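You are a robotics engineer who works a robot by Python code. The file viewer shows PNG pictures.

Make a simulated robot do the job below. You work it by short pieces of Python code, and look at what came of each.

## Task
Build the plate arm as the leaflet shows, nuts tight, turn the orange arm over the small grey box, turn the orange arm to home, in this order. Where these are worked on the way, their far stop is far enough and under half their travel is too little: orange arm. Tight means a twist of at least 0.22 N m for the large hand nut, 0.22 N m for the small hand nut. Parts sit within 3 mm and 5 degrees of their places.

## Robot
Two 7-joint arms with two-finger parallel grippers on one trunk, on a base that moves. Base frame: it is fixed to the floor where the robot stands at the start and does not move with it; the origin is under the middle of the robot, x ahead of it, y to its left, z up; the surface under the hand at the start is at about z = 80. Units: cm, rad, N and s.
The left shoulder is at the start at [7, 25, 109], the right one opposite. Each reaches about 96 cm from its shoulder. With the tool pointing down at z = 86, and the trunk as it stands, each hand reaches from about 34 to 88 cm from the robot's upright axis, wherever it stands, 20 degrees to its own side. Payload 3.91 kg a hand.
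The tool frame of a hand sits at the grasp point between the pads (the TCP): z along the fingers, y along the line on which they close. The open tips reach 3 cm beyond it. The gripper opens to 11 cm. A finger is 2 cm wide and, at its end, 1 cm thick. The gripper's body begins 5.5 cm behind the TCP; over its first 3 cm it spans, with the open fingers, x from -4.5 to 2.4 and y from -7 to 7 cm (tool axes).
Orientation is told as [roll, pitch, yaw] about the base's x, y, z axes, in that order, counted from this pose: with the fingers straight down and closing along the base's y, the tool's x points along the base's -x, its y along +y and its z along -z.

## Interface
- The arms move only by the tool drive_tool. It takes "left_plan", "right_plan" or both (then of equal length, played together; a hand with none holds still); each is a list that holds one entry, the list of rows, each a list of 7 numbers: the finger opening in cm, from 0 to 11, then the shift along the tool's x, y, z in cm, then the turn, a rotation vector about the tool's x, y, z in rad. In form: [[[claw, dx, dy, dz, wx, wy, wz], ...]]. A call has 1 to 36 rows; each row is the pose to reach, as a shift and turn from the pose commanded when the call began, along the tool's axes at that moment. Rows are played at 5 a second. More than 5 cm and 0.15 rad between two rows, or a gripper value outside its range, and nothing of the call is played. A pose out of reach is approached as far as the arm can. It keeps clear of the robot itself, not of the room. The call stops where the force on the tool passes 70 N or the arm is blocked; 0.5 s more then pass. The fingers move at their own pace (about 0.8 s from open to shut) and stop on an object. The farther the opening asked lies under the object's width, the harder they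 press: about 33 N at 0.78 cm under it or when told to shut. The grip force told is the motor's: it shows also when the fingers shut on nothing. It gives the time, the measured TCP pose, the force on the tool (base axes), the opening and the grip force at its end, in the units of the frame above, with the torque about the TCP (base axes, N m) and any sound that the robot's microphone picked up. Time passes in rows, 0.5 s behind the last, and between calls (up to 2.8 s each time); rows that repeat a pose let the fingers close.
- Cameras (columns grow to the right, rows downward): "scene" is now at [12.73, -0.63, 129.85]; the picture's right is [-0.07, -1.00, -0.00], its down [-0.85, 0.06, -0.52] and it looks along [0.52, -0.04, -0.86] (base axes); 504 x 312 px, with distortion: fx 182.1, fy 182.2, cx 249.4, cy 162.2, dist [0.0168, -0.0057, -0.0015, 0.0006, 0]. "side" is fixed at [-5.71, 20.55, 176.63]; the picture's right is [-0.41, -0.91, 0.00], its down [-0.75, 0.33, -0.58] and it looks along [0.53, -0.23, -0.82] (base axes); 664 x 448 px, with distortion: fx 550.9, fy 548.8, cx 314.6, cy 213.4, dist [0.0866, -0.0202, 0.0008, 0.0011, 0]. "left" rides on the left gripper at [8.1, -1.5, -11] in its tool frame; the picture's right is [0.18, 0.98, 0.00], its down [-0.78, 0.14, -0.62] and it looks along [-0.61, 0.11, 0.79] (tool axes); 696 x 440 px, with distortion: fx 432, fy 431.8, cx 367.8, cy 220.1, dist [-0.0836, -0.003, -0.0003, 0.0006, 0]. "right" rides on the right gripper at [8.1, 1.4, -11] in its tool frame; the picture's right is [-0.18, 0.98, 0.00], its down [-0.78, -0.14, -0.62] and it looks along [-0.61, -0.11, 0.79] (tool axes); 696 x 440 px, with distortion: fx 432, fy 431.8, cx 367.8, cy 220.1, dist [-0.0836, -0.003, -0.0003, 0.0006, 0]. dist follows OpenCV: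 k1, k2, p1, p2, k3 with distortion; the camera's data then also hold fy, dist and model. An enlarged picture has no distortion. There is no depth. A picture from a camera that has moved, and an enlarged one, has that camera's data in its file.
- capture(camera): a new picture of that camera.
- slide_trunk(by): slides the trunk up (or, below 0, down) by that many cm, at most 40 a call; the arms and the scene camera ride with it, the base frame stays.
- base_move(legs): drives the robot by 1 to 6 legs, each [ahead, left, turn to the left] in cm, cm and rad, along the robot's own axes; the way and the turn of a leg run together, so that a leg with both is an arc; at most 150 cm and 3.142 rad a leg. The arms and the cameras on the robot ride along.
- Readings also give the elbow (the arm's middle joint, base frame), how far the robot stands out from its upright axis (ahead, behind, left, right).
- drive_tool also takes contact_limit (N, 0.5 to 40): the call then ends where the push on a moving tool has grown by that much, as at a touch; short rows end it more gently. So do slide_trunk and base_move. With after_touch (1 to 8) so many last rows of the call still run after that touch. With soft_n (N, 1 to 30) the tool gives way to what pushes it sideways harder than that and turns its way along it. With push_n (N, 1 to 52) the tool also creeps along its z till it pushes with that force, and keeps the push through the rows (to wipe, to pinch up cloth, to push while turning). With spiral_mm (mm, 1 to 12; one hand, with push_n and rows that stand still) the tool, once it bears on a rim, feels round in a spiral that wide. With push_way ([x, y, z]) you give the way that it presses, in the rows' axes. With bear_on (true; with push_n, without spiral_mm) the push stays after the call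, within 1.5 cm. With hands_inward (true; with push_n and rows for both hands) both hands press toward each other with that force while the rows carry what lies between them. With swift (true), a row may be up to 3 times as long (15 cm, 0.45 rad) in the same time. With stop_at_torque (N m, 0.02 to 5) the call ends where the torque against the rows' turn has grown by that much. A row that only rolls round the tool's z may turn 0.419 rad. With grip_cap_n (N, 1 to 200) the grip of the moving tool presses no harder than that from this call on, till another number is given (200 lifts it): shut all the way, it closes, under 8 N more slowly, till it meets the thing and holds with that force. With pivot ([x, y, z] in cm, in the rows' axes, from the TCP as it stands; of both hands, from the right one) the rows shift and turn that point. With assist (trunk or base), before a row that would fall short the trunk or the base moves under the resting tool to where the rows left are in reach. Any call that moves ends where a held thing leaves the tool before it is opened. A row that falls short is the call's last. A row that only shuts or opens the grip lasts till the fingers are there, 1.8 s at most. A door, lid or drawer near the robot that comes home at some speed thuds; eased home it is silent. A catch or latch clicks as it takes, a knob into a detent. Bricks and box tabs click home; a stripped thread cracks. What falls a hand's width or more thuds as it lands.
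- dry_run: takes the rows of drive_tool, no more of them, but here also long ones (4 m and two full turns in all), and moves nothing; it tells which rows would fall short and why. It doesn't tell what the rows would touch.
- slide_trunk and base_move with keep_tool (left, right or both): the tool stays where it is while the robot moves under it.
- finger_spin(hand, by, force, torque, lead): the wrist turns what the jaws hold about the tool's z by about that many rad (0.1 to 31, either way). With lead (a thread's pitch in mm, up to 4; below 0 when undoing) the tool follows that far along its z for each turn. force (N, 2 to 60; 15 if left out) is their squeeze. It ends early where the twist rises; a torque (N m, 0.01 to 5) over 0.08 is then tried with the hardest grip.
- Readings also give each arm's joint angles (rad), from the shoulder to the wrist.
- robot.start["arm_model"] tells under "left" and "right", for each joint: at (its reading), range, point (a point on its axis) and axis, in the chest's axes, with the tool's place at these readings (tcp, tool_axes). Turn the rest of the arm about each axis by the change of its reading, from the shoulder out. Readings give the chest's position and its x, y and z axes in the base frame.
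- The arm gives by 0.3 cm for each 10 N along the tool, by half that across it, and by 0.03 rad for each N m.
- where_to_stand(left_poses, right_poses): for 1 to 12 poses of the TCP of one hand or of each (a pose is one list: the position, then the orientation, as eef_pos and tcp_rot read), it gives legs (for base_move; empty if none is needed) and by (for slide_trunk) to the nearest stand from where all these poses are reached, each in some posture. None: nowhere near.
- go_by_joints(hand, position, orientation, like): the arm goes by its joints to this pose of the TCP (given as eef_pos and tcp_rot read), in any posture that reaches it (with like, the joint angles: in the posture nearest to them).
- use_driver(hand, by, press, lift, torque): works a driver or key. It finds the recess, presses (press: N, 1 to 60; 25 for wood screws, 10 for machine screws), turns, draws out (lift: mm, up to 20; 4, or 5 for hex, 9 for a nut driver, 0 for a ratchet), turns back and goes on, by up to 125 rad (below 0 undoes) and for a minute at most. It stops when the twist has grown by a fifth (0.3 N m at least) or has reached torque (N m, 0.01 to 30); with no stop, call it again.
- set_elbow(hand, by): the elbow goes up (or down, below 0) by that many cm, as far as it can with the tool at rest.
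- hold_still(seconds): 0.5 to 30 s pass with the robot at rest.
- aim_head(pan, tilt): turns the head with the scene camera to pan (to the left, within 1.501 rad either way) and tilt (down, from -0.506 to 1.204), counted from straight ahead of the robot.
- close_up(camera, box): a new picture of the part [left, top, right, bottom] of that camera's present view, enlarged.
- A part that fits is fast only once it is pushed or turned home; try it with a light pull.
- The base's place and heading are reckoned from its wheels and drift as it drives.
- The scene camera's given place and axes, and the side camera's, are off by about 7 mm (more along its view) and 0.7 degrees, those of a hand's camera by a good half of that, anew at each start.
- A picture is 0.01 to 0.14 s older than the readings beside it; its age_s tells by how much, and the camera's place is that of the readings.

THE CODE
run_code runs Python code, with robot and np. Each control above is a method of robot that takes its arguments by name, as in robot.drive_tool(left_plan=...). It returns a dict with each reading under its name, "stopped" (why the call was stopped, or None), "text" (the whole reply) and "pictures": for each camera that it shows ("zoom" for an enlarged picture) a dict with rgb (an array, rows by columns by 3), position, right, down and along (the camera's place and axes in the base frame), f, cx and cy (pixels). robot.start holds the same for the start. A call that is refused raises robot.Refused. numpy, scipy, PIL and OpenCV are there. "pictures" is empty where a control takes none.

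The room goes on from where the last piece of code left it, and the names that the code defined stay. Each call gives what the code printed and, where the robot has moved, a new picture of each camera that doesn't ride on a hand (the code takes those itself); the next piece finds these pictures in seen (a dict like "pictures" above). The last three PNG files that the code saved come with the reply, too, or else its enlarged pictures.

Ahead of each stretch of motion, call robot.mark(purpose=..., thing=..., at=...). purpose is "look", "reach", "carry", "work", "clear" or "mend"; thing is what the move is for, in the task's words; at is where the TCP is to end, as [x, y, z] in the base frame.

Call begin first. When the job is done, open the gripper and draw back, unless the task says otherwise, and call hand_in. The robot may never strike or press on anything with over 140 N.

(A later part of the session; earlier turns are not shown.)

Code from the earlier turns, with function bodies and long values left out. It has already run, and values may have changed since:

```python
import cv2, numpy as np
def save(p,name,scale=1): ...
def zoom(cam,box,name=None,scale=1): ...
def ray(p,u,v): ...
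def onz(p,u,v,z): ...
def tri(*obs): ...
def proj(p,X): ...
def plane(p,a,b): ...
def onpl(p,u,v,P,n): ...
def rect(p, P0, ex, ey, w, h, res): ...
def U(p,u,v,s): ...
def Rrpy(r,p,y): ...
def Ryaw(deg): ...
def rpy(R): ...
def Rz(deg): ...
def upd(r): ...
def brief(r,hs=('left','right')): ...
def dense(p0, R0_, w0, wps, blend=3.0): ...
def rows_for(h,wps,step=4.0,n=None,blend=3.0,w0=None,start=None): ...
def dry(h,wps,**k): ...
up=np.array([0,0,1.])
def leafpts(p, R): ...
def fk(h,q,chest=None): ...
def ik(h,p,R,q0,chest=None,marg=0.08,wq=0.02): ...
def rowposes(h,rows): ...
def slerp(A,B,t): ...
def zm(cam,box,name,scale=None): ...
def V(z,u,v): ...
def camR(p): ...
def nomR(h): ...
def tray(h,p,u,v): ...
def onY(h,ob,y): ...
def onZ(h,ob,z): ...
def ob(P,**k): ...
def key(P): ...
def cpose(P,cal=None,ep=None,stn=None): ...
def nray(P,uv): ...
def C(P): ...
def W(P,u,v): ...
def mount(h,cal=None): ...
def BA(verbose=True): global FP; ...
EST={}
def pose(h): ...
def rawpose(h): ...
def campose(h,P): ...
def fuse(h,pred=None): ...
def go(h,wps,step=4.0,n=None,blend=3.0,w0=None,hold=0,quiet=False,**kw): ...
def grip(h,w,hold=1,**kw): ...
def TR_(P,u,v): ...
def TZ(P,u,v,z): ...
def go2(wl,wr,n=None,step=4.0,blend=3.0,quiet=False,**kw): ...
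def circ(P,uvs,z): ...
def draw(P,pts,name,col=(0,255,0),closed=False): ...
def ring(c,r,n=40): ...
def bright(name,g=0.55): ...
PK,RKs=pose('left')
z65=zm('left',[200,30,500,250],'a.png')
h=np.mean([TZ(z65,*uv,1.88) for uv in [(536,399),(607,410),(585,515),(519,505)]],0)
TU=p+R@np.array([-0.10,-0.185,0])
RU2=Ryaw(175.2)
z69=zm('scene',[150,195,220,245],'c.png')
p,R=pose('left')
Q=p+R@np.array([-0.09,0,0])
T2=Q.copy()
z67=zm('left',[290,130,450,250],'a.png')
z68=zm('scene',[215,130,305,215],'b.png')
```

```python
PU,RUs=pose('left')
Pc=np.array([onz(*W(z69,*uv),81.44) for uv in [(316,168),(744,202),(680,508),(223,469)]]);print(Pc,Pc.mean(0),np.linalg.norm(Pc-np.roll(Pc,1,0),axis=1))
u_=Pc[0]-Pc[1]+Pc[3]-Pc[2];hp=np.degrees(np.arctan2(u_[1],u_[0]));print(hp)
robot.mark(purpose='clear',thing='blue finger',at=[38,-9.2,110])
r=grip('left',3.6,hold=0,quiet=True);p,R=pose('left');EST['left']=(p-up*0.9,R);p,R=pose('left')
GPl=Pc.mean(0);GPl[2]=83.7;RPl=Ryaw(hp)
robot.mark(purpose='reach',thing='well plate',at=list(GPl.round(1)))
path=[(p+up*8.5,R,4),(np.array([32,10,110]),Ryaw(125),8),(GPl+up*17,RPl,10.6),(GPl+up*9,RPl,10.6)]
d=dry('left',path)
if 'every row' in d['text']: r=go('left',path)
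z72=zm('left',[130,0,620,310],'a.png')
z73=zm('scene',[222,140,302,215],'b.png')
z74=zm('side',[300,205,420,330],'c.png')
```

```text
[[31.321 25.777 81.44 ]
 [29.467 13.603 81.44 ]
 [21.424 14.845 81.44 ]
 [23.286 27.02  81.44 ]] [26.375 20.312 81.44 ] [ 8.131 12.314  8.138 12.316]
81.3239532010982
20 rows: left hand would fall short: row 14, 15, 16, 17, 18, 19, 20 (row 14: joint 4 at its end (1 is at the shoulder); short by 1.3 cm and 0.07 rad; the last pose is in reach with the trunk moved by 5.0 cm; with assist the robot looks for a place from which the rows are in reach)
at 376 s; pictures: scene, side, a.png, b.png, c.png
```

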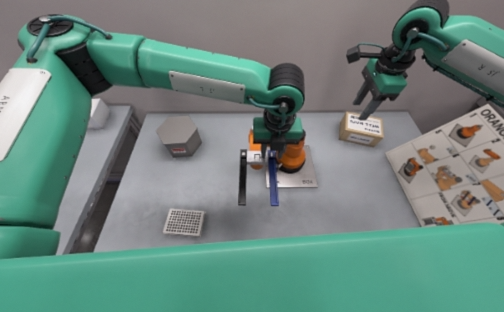

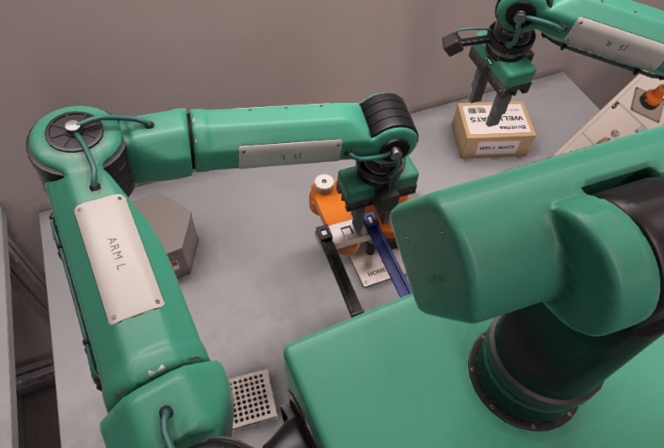

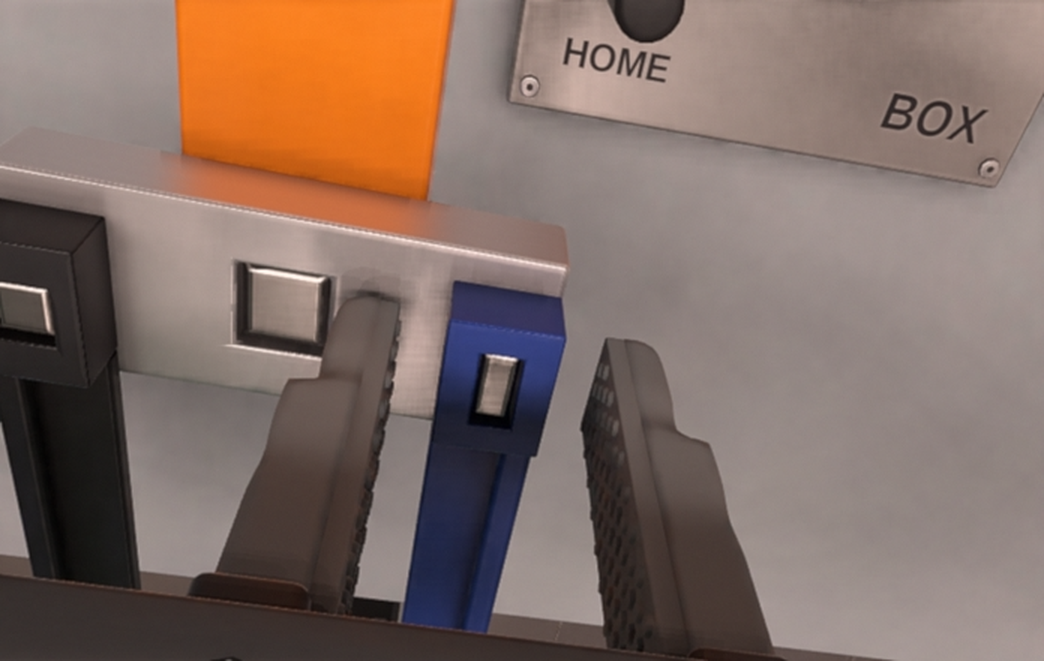

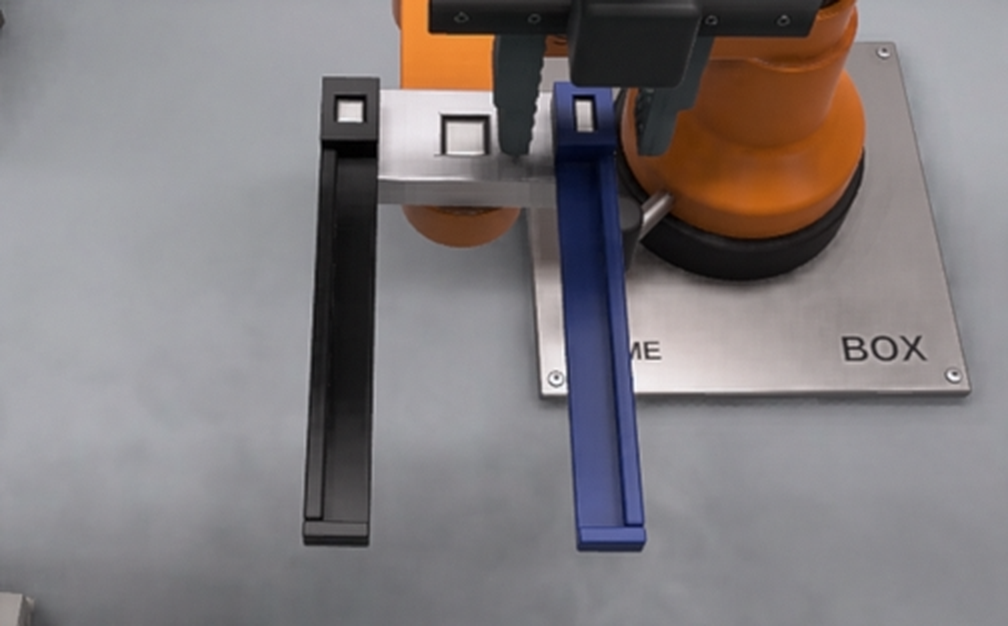

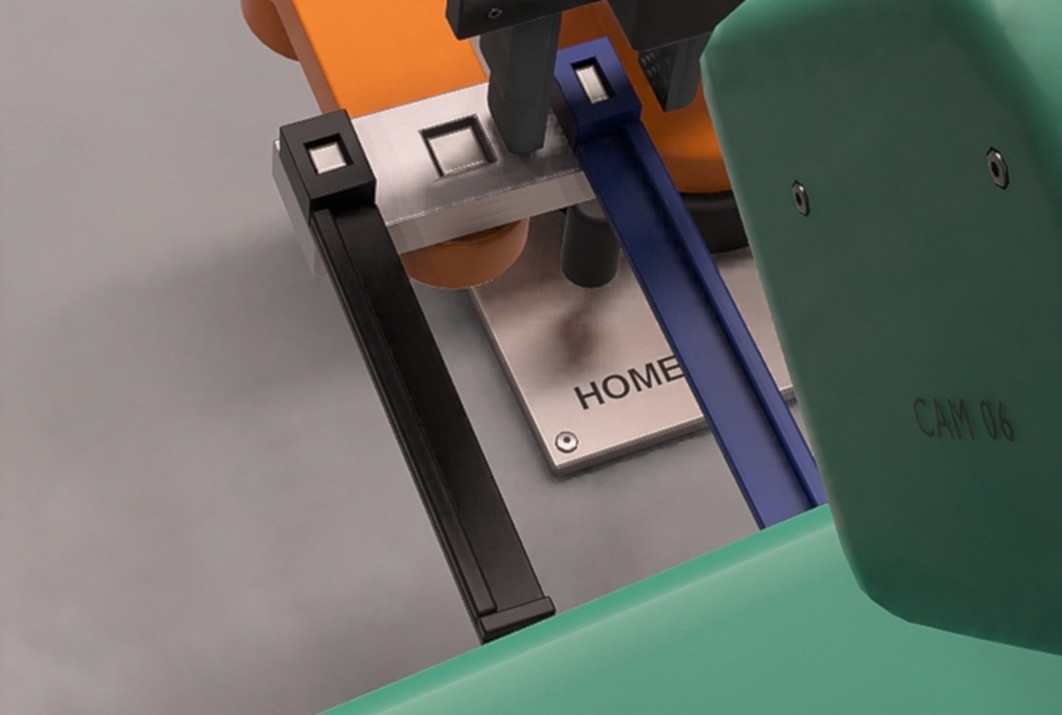

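```python
p,R=pose('left')
path=[(p+up*8.5,R,4),(np.array([37,10,109]),Ryaw(125),8),(np.array([31.5,18,95]),Ryaw(88),10.5),(GPl+up*4.8,RPl,10.6)]
d=dry('left',path)
if 'every row' in d['text']: r=go('left',path)
z72=zm('left',[130,0,620,310],'a.png')
z73=zm('scene',[222,140,302,215],'b.png')
z74=zm('left',[0,0,696,440],'c.png')
```

```text
19 rows: every row is in reach
t 380.0 stopped: None
left pos [26.28, 20.46, 88.38] rpy deg [ 0.3  0.1 81.1] F [0.0, 0.0, 0.0] T [0.01, 0.02, -0.01] w 10.57 gf 0.1 elbow [27.19, 56.55, 117.24] q [1.281, 0.944, -1.967, 2.482, -2.187, 1.34, -0.08]
  > left joints allow a turn about the tool's z of: [3.142, -3.316]
  target [26.375 20.312 88.5  ] cam [26.337 20.417 88.358] est [26.342 20.375 88.435]
at 380 s; pictures: scene, side, a.png, b.png, c.png
```

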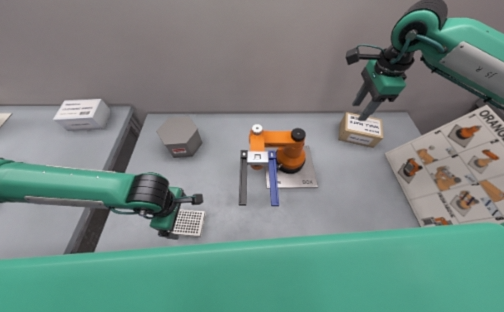

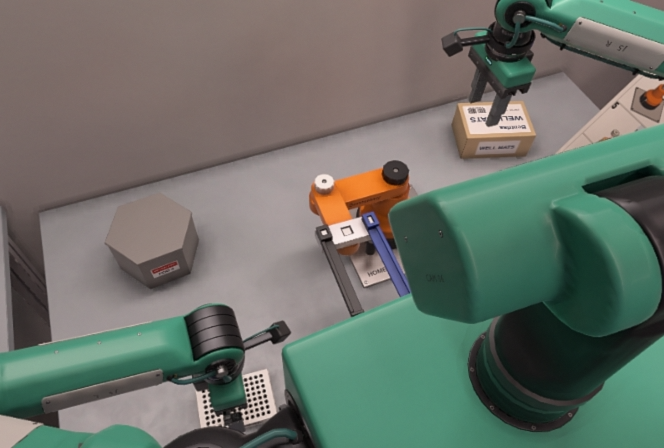

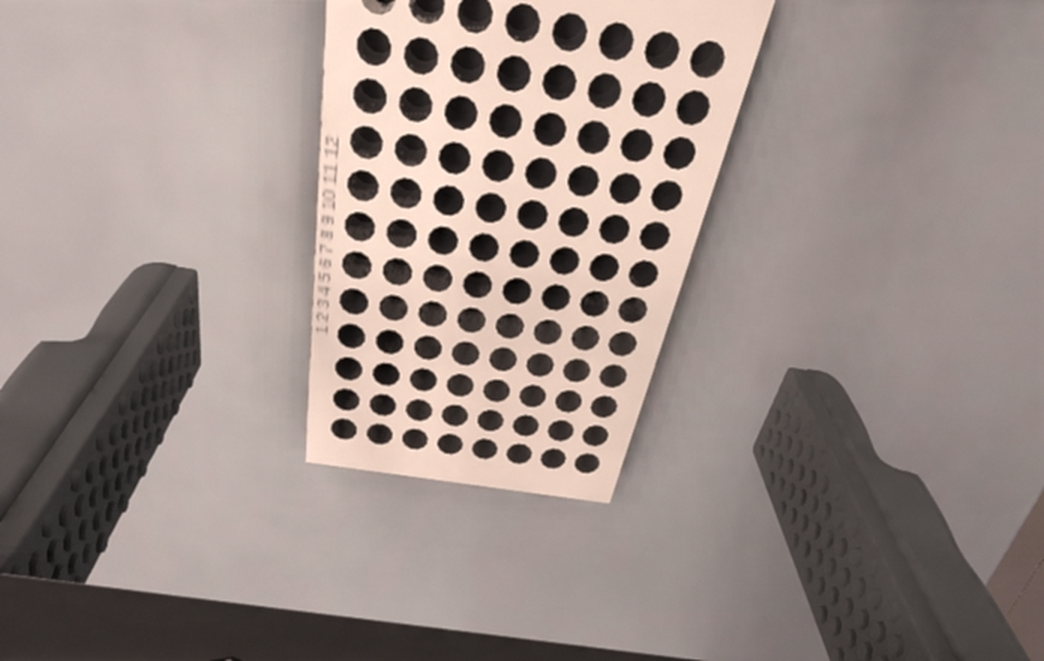

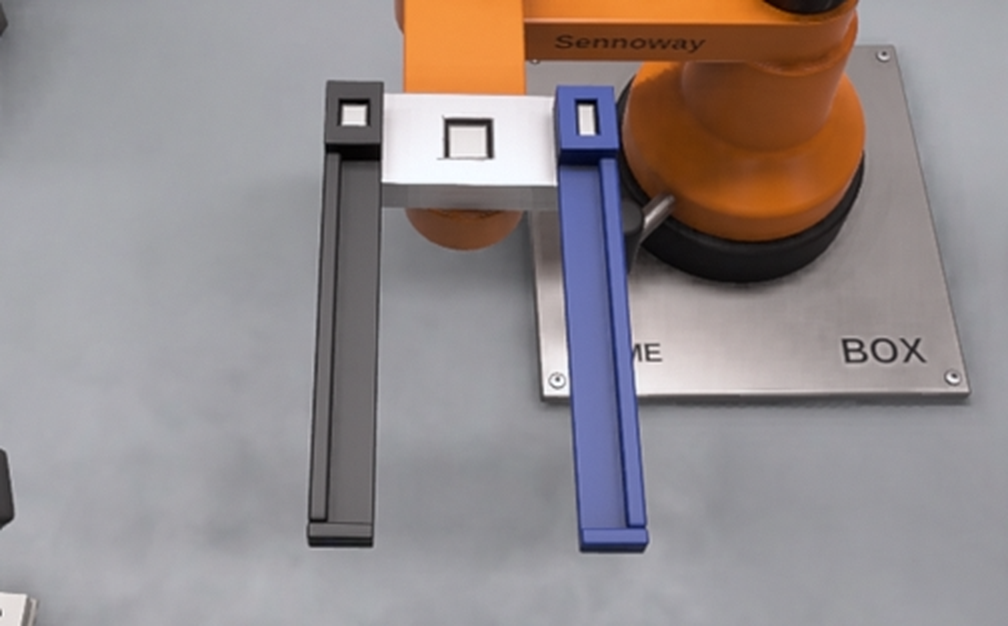

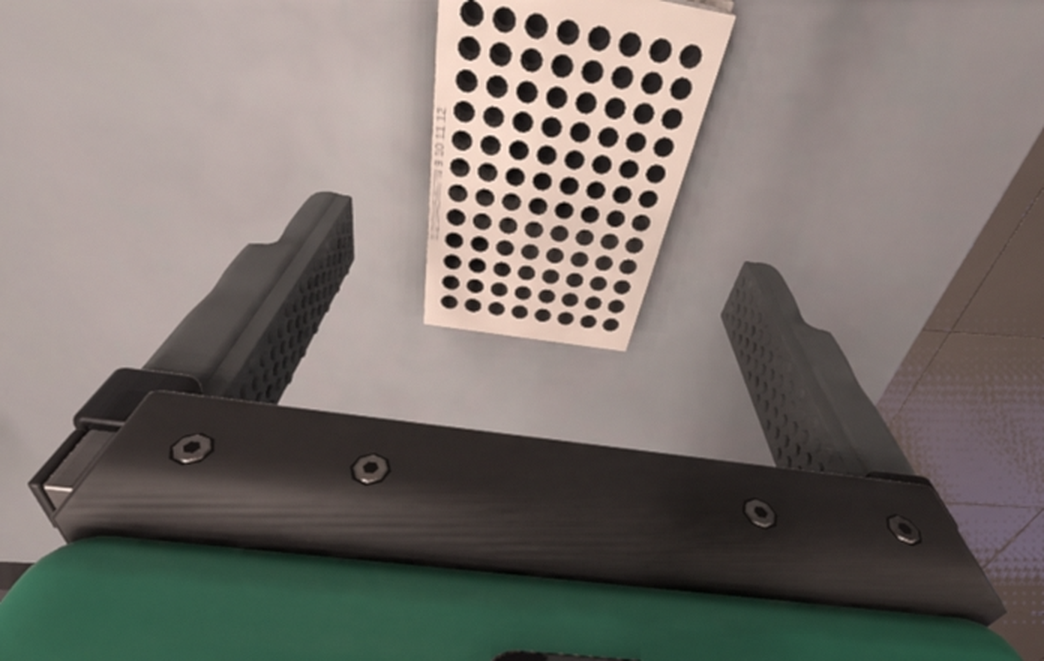

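```python
p,R=pose('left');zp=p[2]-81.44;z74['s']=1.5
A_=np.array([TZ(z72,*uv,zp) for uv in [(307,461),(609,503),(327,2),(775,2)]]+[TZ(z74,735,15,zp)]);print(A_)
wl=np.array([onz(*W(z73,*uv),101.95) for uv in [(339,158),(327,519),(601,163),(628,526)]]);print(wl)
lip=np.array([onz(*W(z73,*uv),101.95) for uv in [(342,523),(612,529)]]);hub=np.array([onz(*W(z73,*uv),102.45) for uv in [(354,144),(588,149)]]);print(lip,hub)
print('pegs',onz(*W(z73,353,113),102.4),onz(*W(z73,587,119),102.4),PK,PU)
print('pocket',(lip.mean(0)+hub.mean(0))/2,np.linalg.norm((lip.mean(0)-hub.mean(0))[:2]),np.linalg.norm(wl[0]-wl[2]),np.linalg.norm(wl[1]-wl[3]),np.degrees(np.arctan2(*(wl[1]-wl[0])[1::-1])),np.degrees(np.arctan2(*(wl[3]-wl[2])[1::-1])))
zq=zm('scene',[395,150,435,185],'a.png');bright('a.png',0.7)
zq2=zm('side',[190,385,290,448],'b.png')
zq3=zm('scene',[455,170,504,220],'c.png');bright('c.png',0.7)
```

```text
[[-6.272 -3.919  6.995]
 [-6.235  4.18   6.995]
 [ 4.571 -4.     6.995]
 [ 6.068  4.138  6.995]
 [ 6.149  4.09   6.995]]
[[ 37.515  -0.706 101.95 ]
 [ 24.861   0.316 101.95 ]
 [ 36.688  -9.598 101.95 ]
 [ 24.007  -8.604 101.95 ]]
[[ 24.706  -0.123 101.95 ]
 [ 23.95   -8.116 101.95 ]] [[ 37.725  -1.241 102.45 ]
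 [ 36.969  -9.135 102.45 ]]
pegs [ 39.022  -1.281 102.4  ] [ 38.213  -9.277 102.4  ] [ 38.739  -1.243 104.029] [ 38.027  -9.218 104.137]
pocket [ 30.838  -4.654 102.2  ] 13.062502188602554 8.930481602051064 8.960990863918054 175.3818845475605 175.51780959079775
at 380 s; pictures: a.png, b.png, c.png
```

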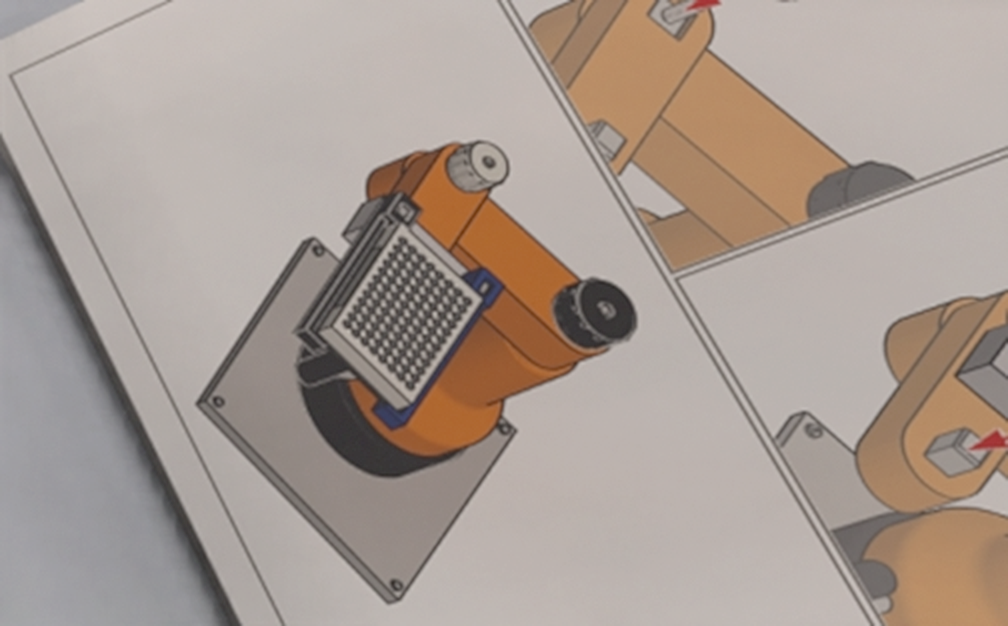

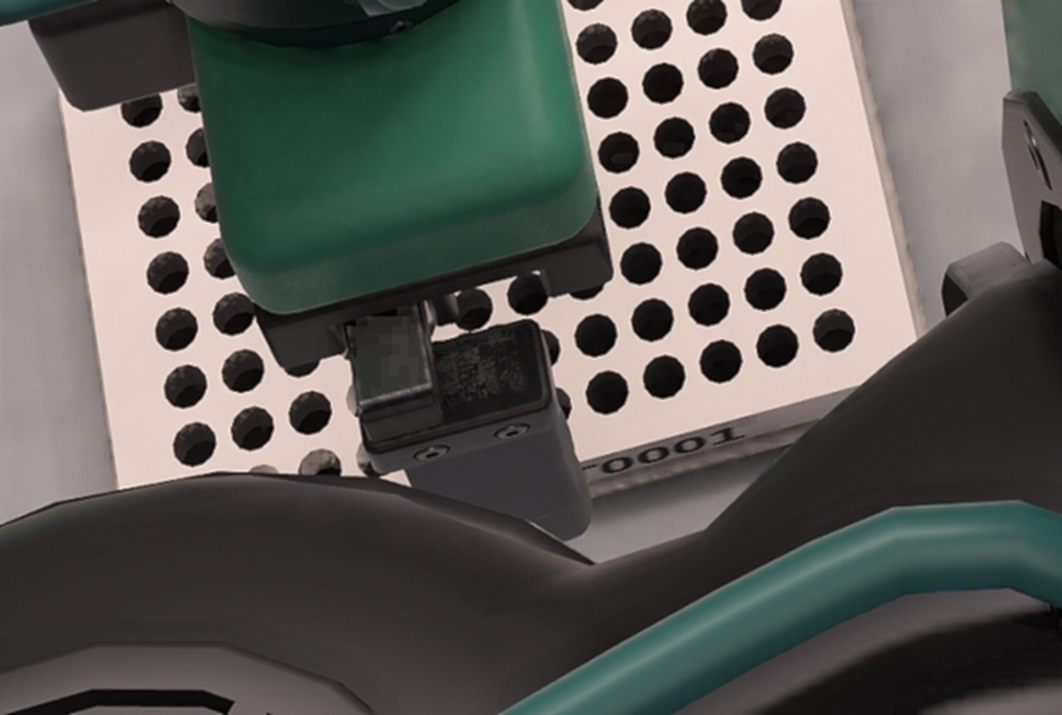

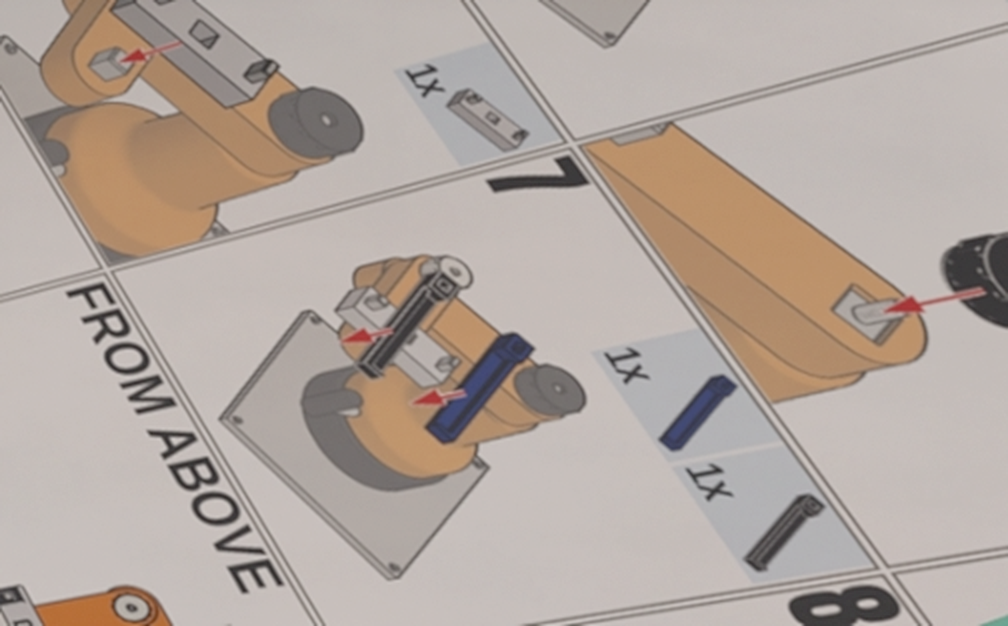

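```python
GPl=p+R@np.array([-0.06,0.09,0]);GPl[2]=83.72;RPl=Rz(0.3)@Ryaw(np.degrees(rpy(R))[2])
r=go('left',[(GPl,RPl,10.2)],n=10,contact_limit=4)
if r['stopped'] is None: r=grip('left',0)
z75=zm('left',[0,0,696,440],'a.png')
z76=zm('left',[170,190,570,320],'b.png')
```

```text
t 382.7 stopped: None
left pos [26.35, 20.47, 83.69] rpy deg [ 0.1 -0.1 81.5] F [0.1, 0.3, 0.5] T [0.05, 0.01, -0.03] w 10.21 gf 0.0 elbow [27.05, 55.81, 114.89] q [1.183, 0.922, -2.004, 2.398, -2.304, 1.288, -0.079]
  > left joints allow a turn about the tool's z of: [3.142, -3.316]
  target [26.262 20.448 83.72 ] cam [26.509 20.449 83.636] est [26.346 20.454 83.692]
t 383.7 stopped: None
left pos [26.35, 20.44, 83.65] rpy deg [ 0.  -0.1 81.5] F [-0.3, 0.4, -0.3] T [0.01, -0.02, 0.03] w 8.02 gf 33.1 elbow [26.97, 55.51, 114.47] q [1.182, 0.92, -2.002, 2.398, -2.307, 1.288, -0.079]
  > left_mean force: [-0.07, -0.2, -0.04]
  > right_mean force: [0.21, -0.07, 0.03]
  > left joints allow a turn about the tool's z of: [3.142, -3.316]
  target [26.346 20.454 83.692] cam [26.515 20.407 83.594] est [26.389 20.439 83.657]
at 384 s; pictures: scene, side, a.png, b.png
```

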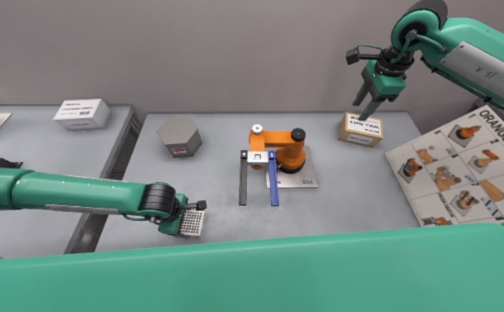

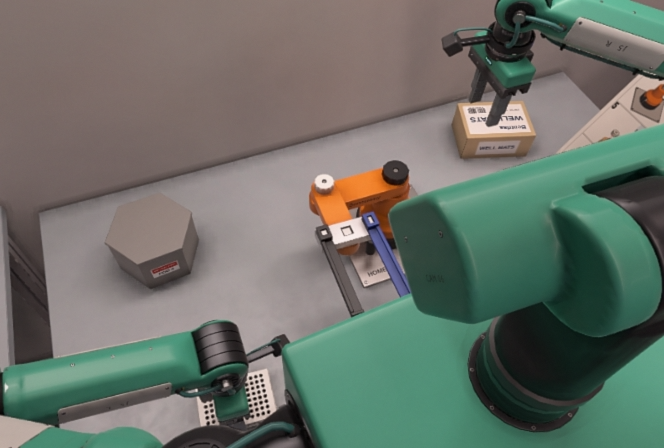

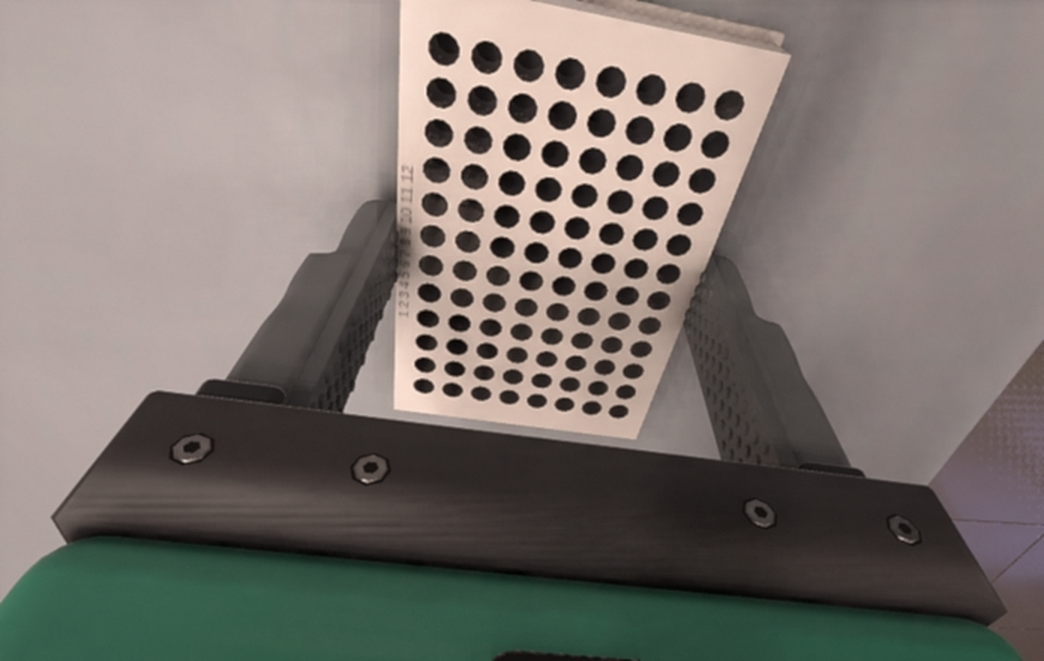

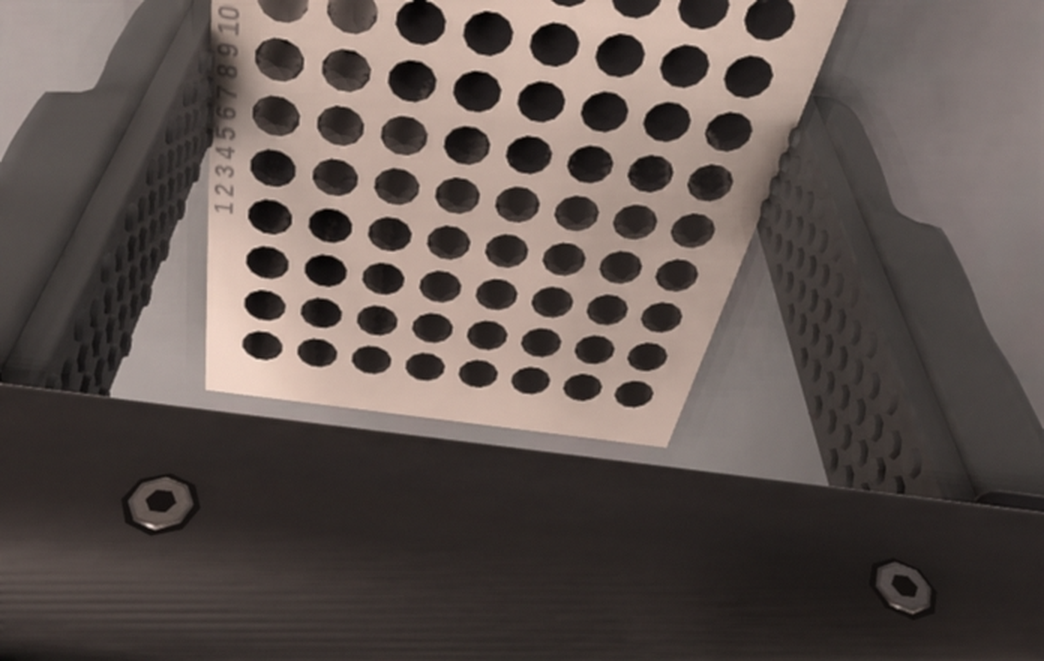

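```python
p,R=pose('left');zp=p[2]-81.44
def platetool(z75,z76,zp):
    A_=np.array([TZ(z76,206,389,zp),TZ(z76,666,447,zp),TZ(z75,791,56,zp),TZ(z75,401,2,zp)]);return A_
for zz_ in(zp-0.1,zp,zp+0.1):
    A_=platetool(z75,z76,zz_);print(round(zz_,2),A_[:,:2].ravel(),'len',A_[2,0]-A_[1,0],'mid',(A_[2,0]+A_[1,0])/2)
A_=platetool(z75,z76,zp);CP=np.array([(A_[2,0]+A_[1,0])/2,(A_[0,1]+A_[1,1]+A_[2,1]+A_[3,1])/4,0]);print(CP)
RP2=Ryaw(175.4);TP=np.array([30.65,-4.6,0])-RP2@CP;TP[2]=101.42+(p[2]-80)
robot.mark(purpose='carry',thing='well plate',at=list(TP.round(1)))
path=[(p+up*4,R,0),(np.array([32,18,96]),Ryaw(95),0),(np.array([35,12,109]),Ryaw(135),0),(TP+np.array([0.5,2,6]),RP2,0),(TP+up*4,RP2,0)]
d=dry('left',path,step=3.6)
if 'every row' in d['text']: r=go('left',path,step=3.6)
z77=zm('left',[0,0,696,440],'a.png')
z78=zm('scene',[215,135,305,225],'b.png')
z79=zm('side',[300,205,420,330],'c.png')
```

```text
2.12 [-6.033 -4.032 -6.039  4.022  6.195  4.071  5.723 -4.01 ] len 12.233910214794998 mid 0.07795442786961448
2.22 [-6.142 -4.053 -6.148  4.063  6.179  4.112  5.704 -4.031] len 12.327226905428702 mid 0.015873761227705785
2.32 [-6.251 -4.073 -6.256  4.104  6.164  4.153  5.685 -4.052] len 12.42054359606241 mid -0.04620690541420469
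[0.016 0.023 0.   ]
20 rows: every row is in reach
t 388.1 stopped: None
left pos [30.64, -4.43, 109.26] rpy deg [  0.3   0.1 175.3] F [0.2, -0.5, -0.2] T [0.04, 0.04, 0.0] w 8.02 gf 32.7 elbow [42.64, 30.61, 130.55] q [1.712, 0.19, -1.571, 2.168, -1.447, 1.511, 1.894]
  > left joints allow a turn about the tool's z of: [4.887, -1.047]
  target [ 30.636  -4.576 109.077] cam [ 30.537  -4.537 109.134] est [ 30.612  -4.53  109.137]
at 388 s; pictures: scene, side, a.png, b.png, c.png
```

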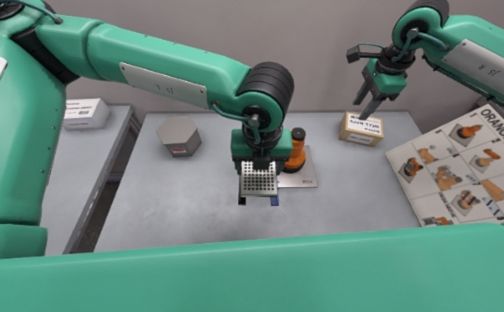

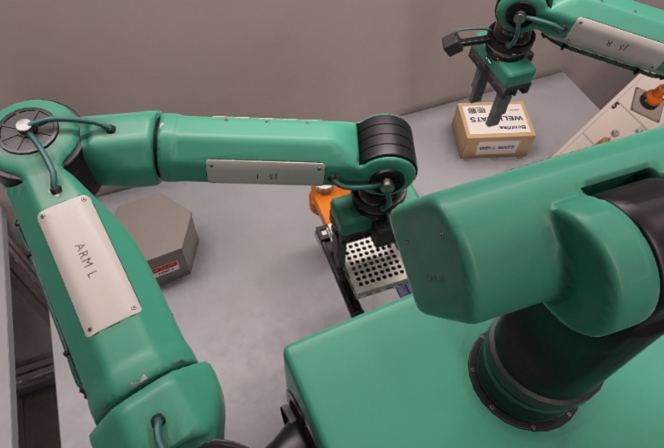

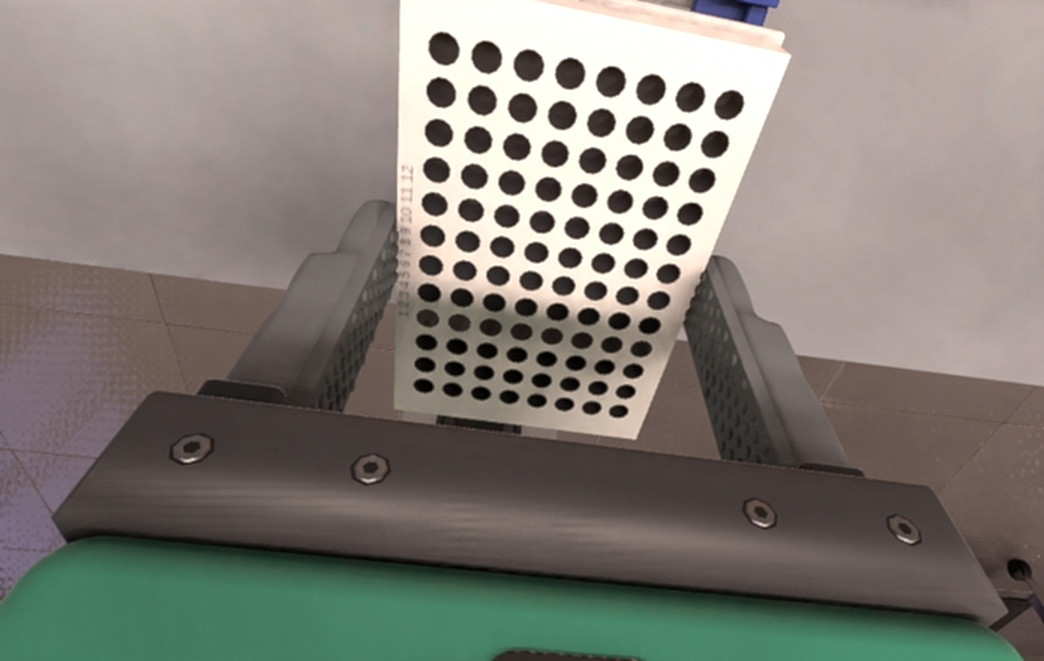

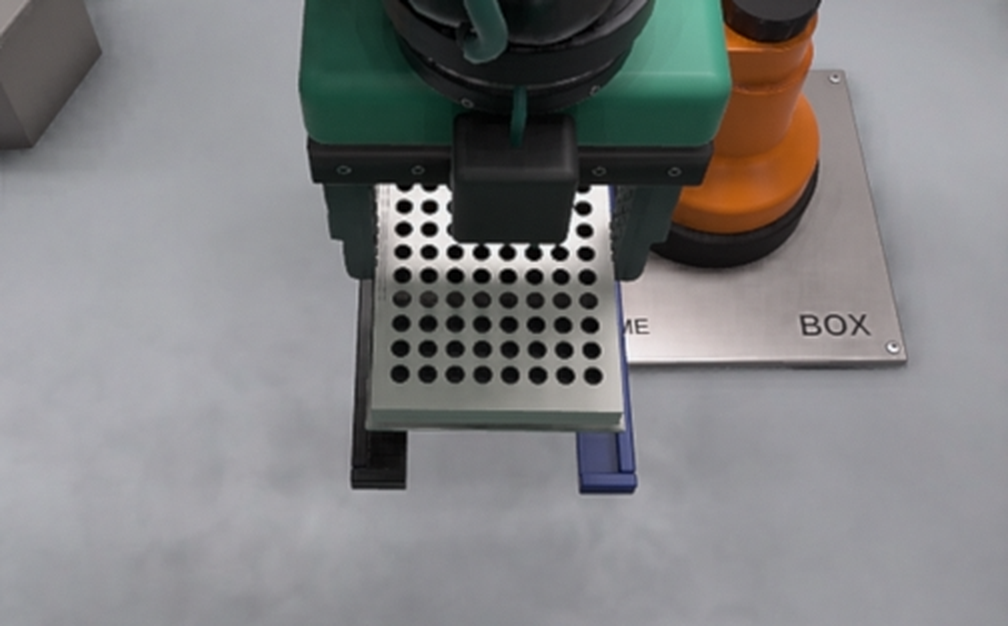

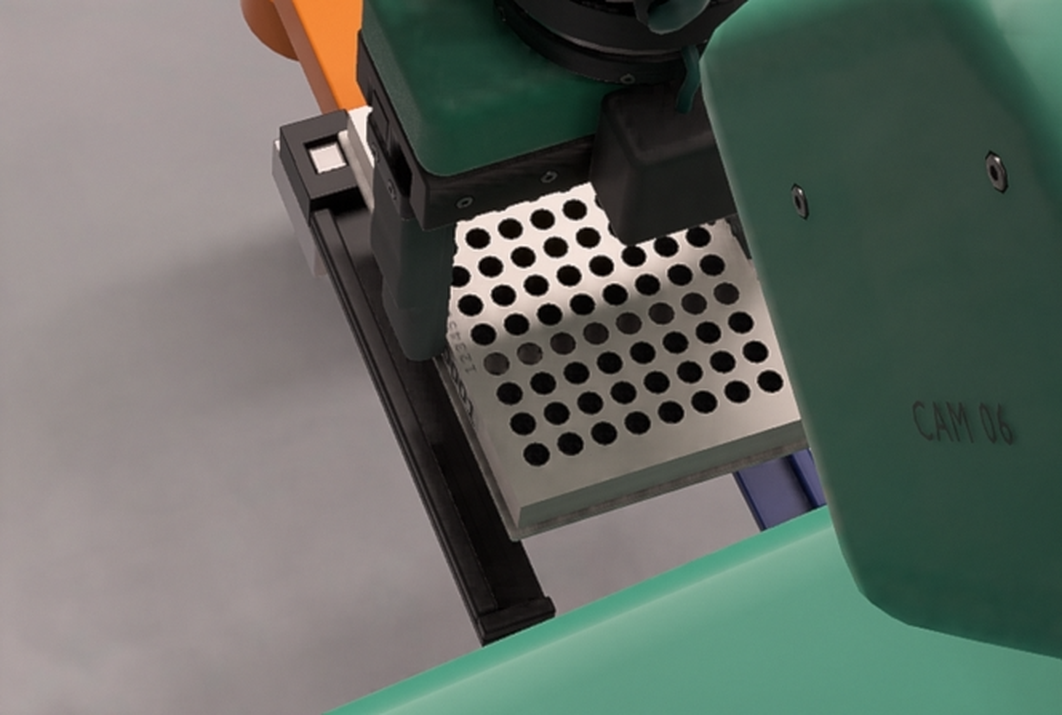

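```python
p,R=pose('left')
z80=zm('scene',[230,175,290,213],'a.png')
z81=zm('left',[400,0,560,70],'b.png')
```

```text
at 388 s; pictures: a.png, b.png
```

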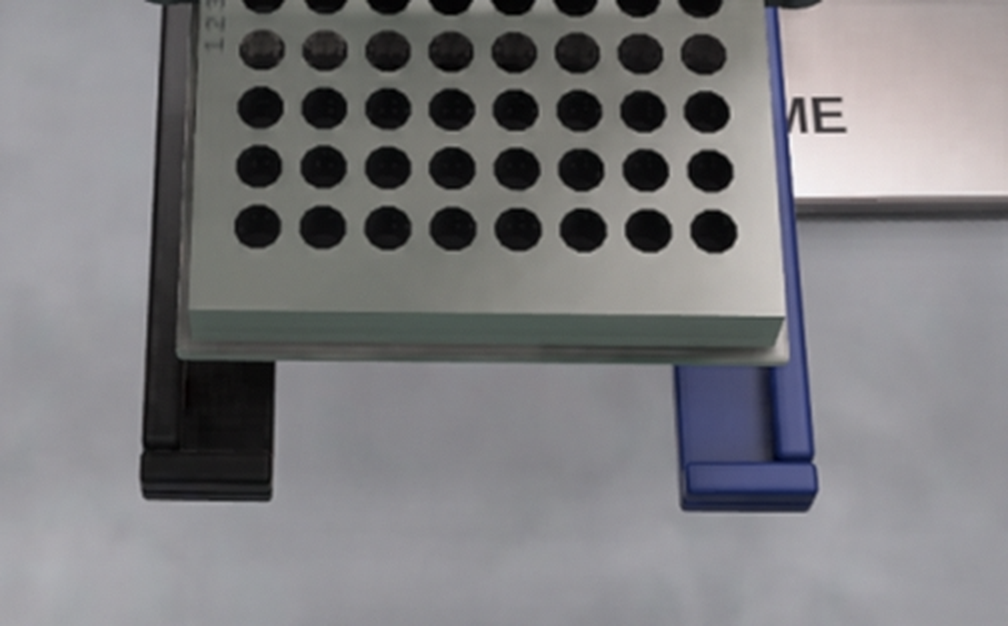

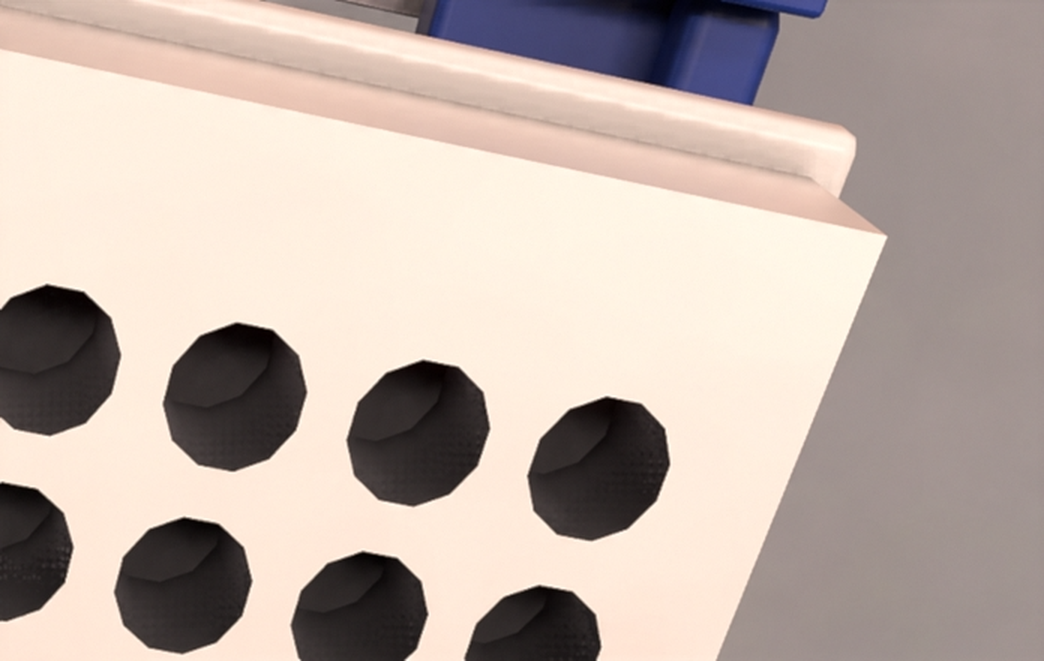

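```python
Fx=Rz(175.4)@np.array([1.,0,0]);Fy=Rz(175.4)@np.array([0,1.,0]);O=np.array([30.65,-4.6,0])
def Fk(X): return np.array([(X-O)@Fx,(X-O)@Fy])
print('plate top corners',[Fk(onz(*W(z80,*uv),p[2]-2.22)) for uv in [(189,311),(784,317)]])
print('flange bottom',[Fk(onz(*W(z80,*uv),p[2]-3.62)) for uv in [(177,359),(790,365)]])
print('lips',[Fk(onz(*W(z80,*uv),101.95)) for uv in [(208,451),(750,463)]],'walls',[Fk(onz(*W(z80,*uv),101.95)) for uv in [(179,440),(779,450)]])
print('hand cam: hub corner',TZ(z81,824,17,p[2]-102.42),'wall',TZ(z81,684,12,p[2]-101.95),TZ(z81,668,88,p[2]-101.95),TZ(z81,779,18,p[2]-101.95),'plate',TZ(z81,887,237,2.22),'flange',TZ(z81,856,133,3.45))
```

```text
plate top corners [array([ 5.984, -4.122]), array([6.   , 3.985])]
flange bottom [array([ 6.153, -4.337]), array([6.167, 4.243])]
lips [array([ 6.277, -4.012]), array([6.393, 4.109])] walls [array([ 6.11 , -4.453]), array([6.189, 4.558])]
hand cam: hub corner [6.551 5.083 6.717] wall [6.38  4.419 7.187] [5.977 4.479 7.187] [6.453 4.99  7.187] plate [6.193 4.112 2.22 ] flange [6.417 4.267 3.45 ]
at 388 s; pictures: none, as the robot has not moved
```

```python
TP=p+Fy*0.05;TP[2]=105.05
r=go('left',[(TP+up*1.6,RP2,0)],n=4,quiet=True)
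r=go('left',[(TP-up*0.25,RP2,0)],n=9,contact_limit=2.5)
z82=zm('scene',[225,160,295,213],'a.png')
z83=zm('left',[330,0,600,170],'b.png')
z84=zm('side',[305,215,405,325],'c.png')
```

```text
t 391.5 stopped: stopped in row 9 (left hand): the force on the tool changed by as much as was asked; the commanded pose now lies on the row's line, as far along as the tool got
left pos [30.56, -4.63, 105.16] rpy deg [ -0.2   0.1 175.3] F [-0.7, 0.5, 0.3] T [-0.01, -0.02, 0.01] w 8.02 gf 32.9 elbow [43.28, 29.94, 127.86] q [1.656, 0.178, -1.646, 2.168, -1.538, 1.478, 1.902]
  > left joints allow a turn about the tool's z of: [4.887, -1.047]
  > stopped in row 9 (left hand): the force on the tool changed by as much as was asked; the commanded pose now lies on the row's line, as far along as the tool got
  target [ 30.608  -4.58  104.8  ] cam [ 30.643  -4.543 104.996] est [ 30.602  -4.587 105.078]
at 391 s; pictures: scene, side, a.png, b.png, c.png
```

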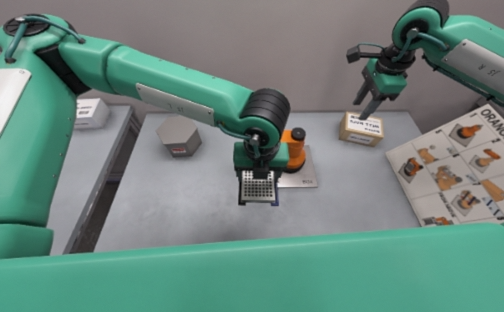

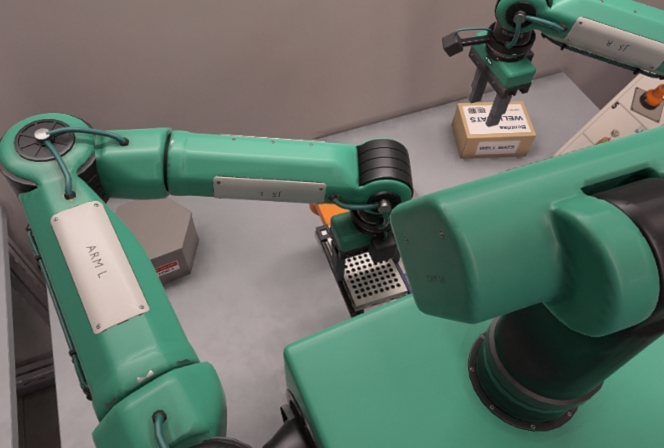

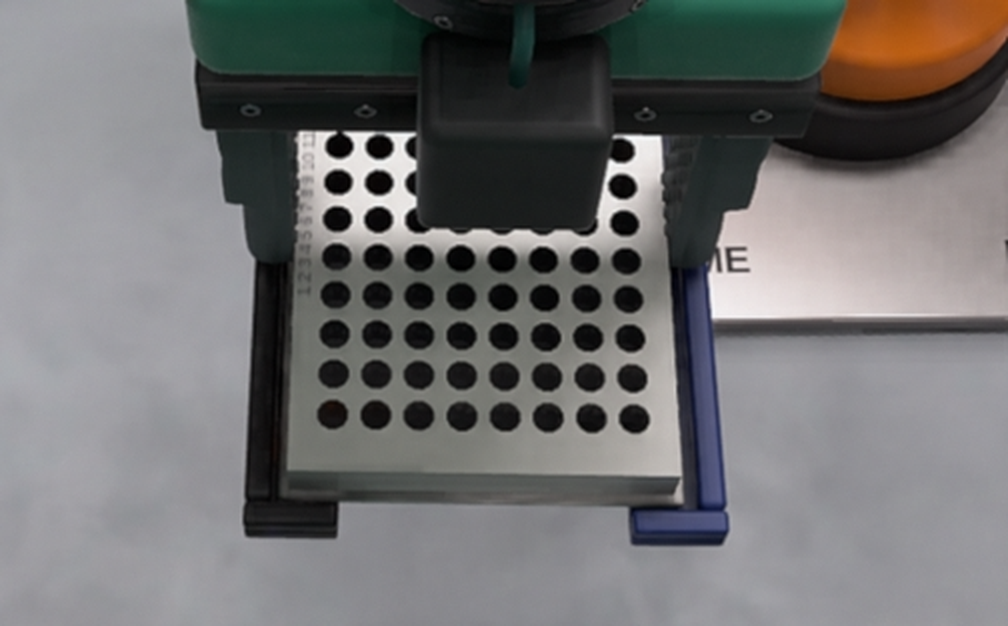

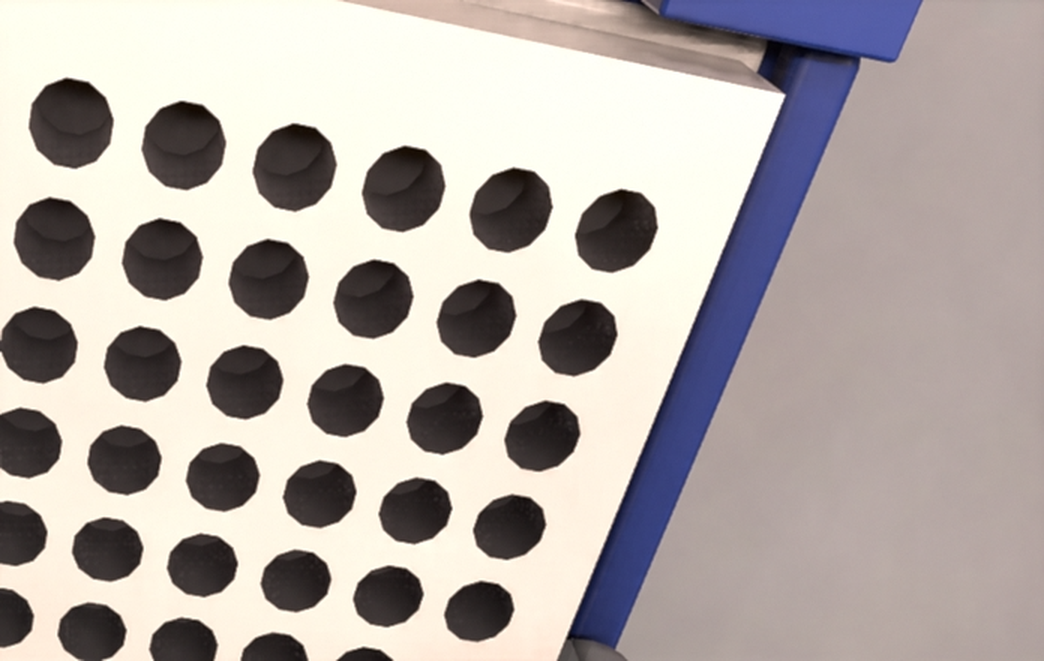

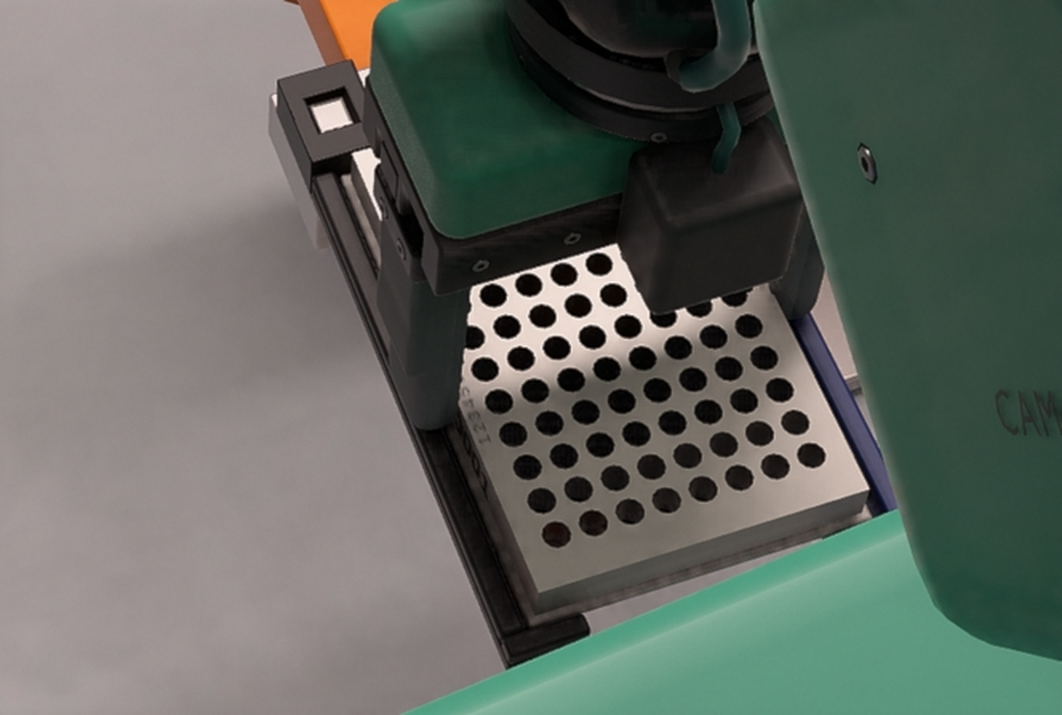

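```python
robot.mark(purpose='clear',thing='well plate',at=[42,28,113])
r=grip('left',9.6,hold=0,quiet=True);p,R=pose('left')
fuse('right');AXY=np.array([48.39,-20.07,0]);uA=Rz(-4.5)@np.array([0,1.,0])
GT=AXY+uA*7.2;GT[2]=98.2;RT=Ryaw(-94.5)
robot.mark(purpose='reach',thing='orange arm',at=list(GT.round(1)))
pr,Rr=pose('right')
r=go2([(p+up*7,R,9.6),(np.array([35,10,113.5]),Ryaw(160),9.6),(np.array([42,28,113]),Ryaw(130),9.6)],[(GT+np.array([0,-5,11.5]),RT,7.6),(GT+up*6.5,RT,7.6)],n=16)
z85=zm('right',[170,0,570,300],'a.png')
z86=zm('scene',[222,140,302,215],'b.png')
z87=zm('side',[305,215,405,325],'c.png')
```

```text
t 396.3 stopped: None
left pos [41.85, 28.12, 112.86] rpy deg [  0.3   0.1 130.1] F [-0.7, 0.1, 0.5] T [0.01, -0.02, 0.0] w 9.59 gf 0.1 elbow [23.17, 60.13, 126.13] q [1.621, 1.105, -1.407, 2.196, -1.428, 1.723, 0.234]
right pos [49.06, -13.01, 104.67] rpy deg [  0.1  -0.1 -94.8] F [-0.3, -0.4, 0.1] T [0.03, -0.03, -0.01] w 7.6 gf 0.1 elbow [36.4, -47.54, 120.04] q [1.415, 0.651, -1.408, 1.95, -1.667, 1.681, -0.204]
  > left joints allow a turn about the tool's z of: [3.142, -2.793]
  > right joints allow a turn about the tool's z of: [3.142, -2.793]
[ 41.946  28.057 112.91 ] [ 48.963 -12.947 104.675]
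at 396 s; pictures: scene, side, a.png, b.png, c.png
```

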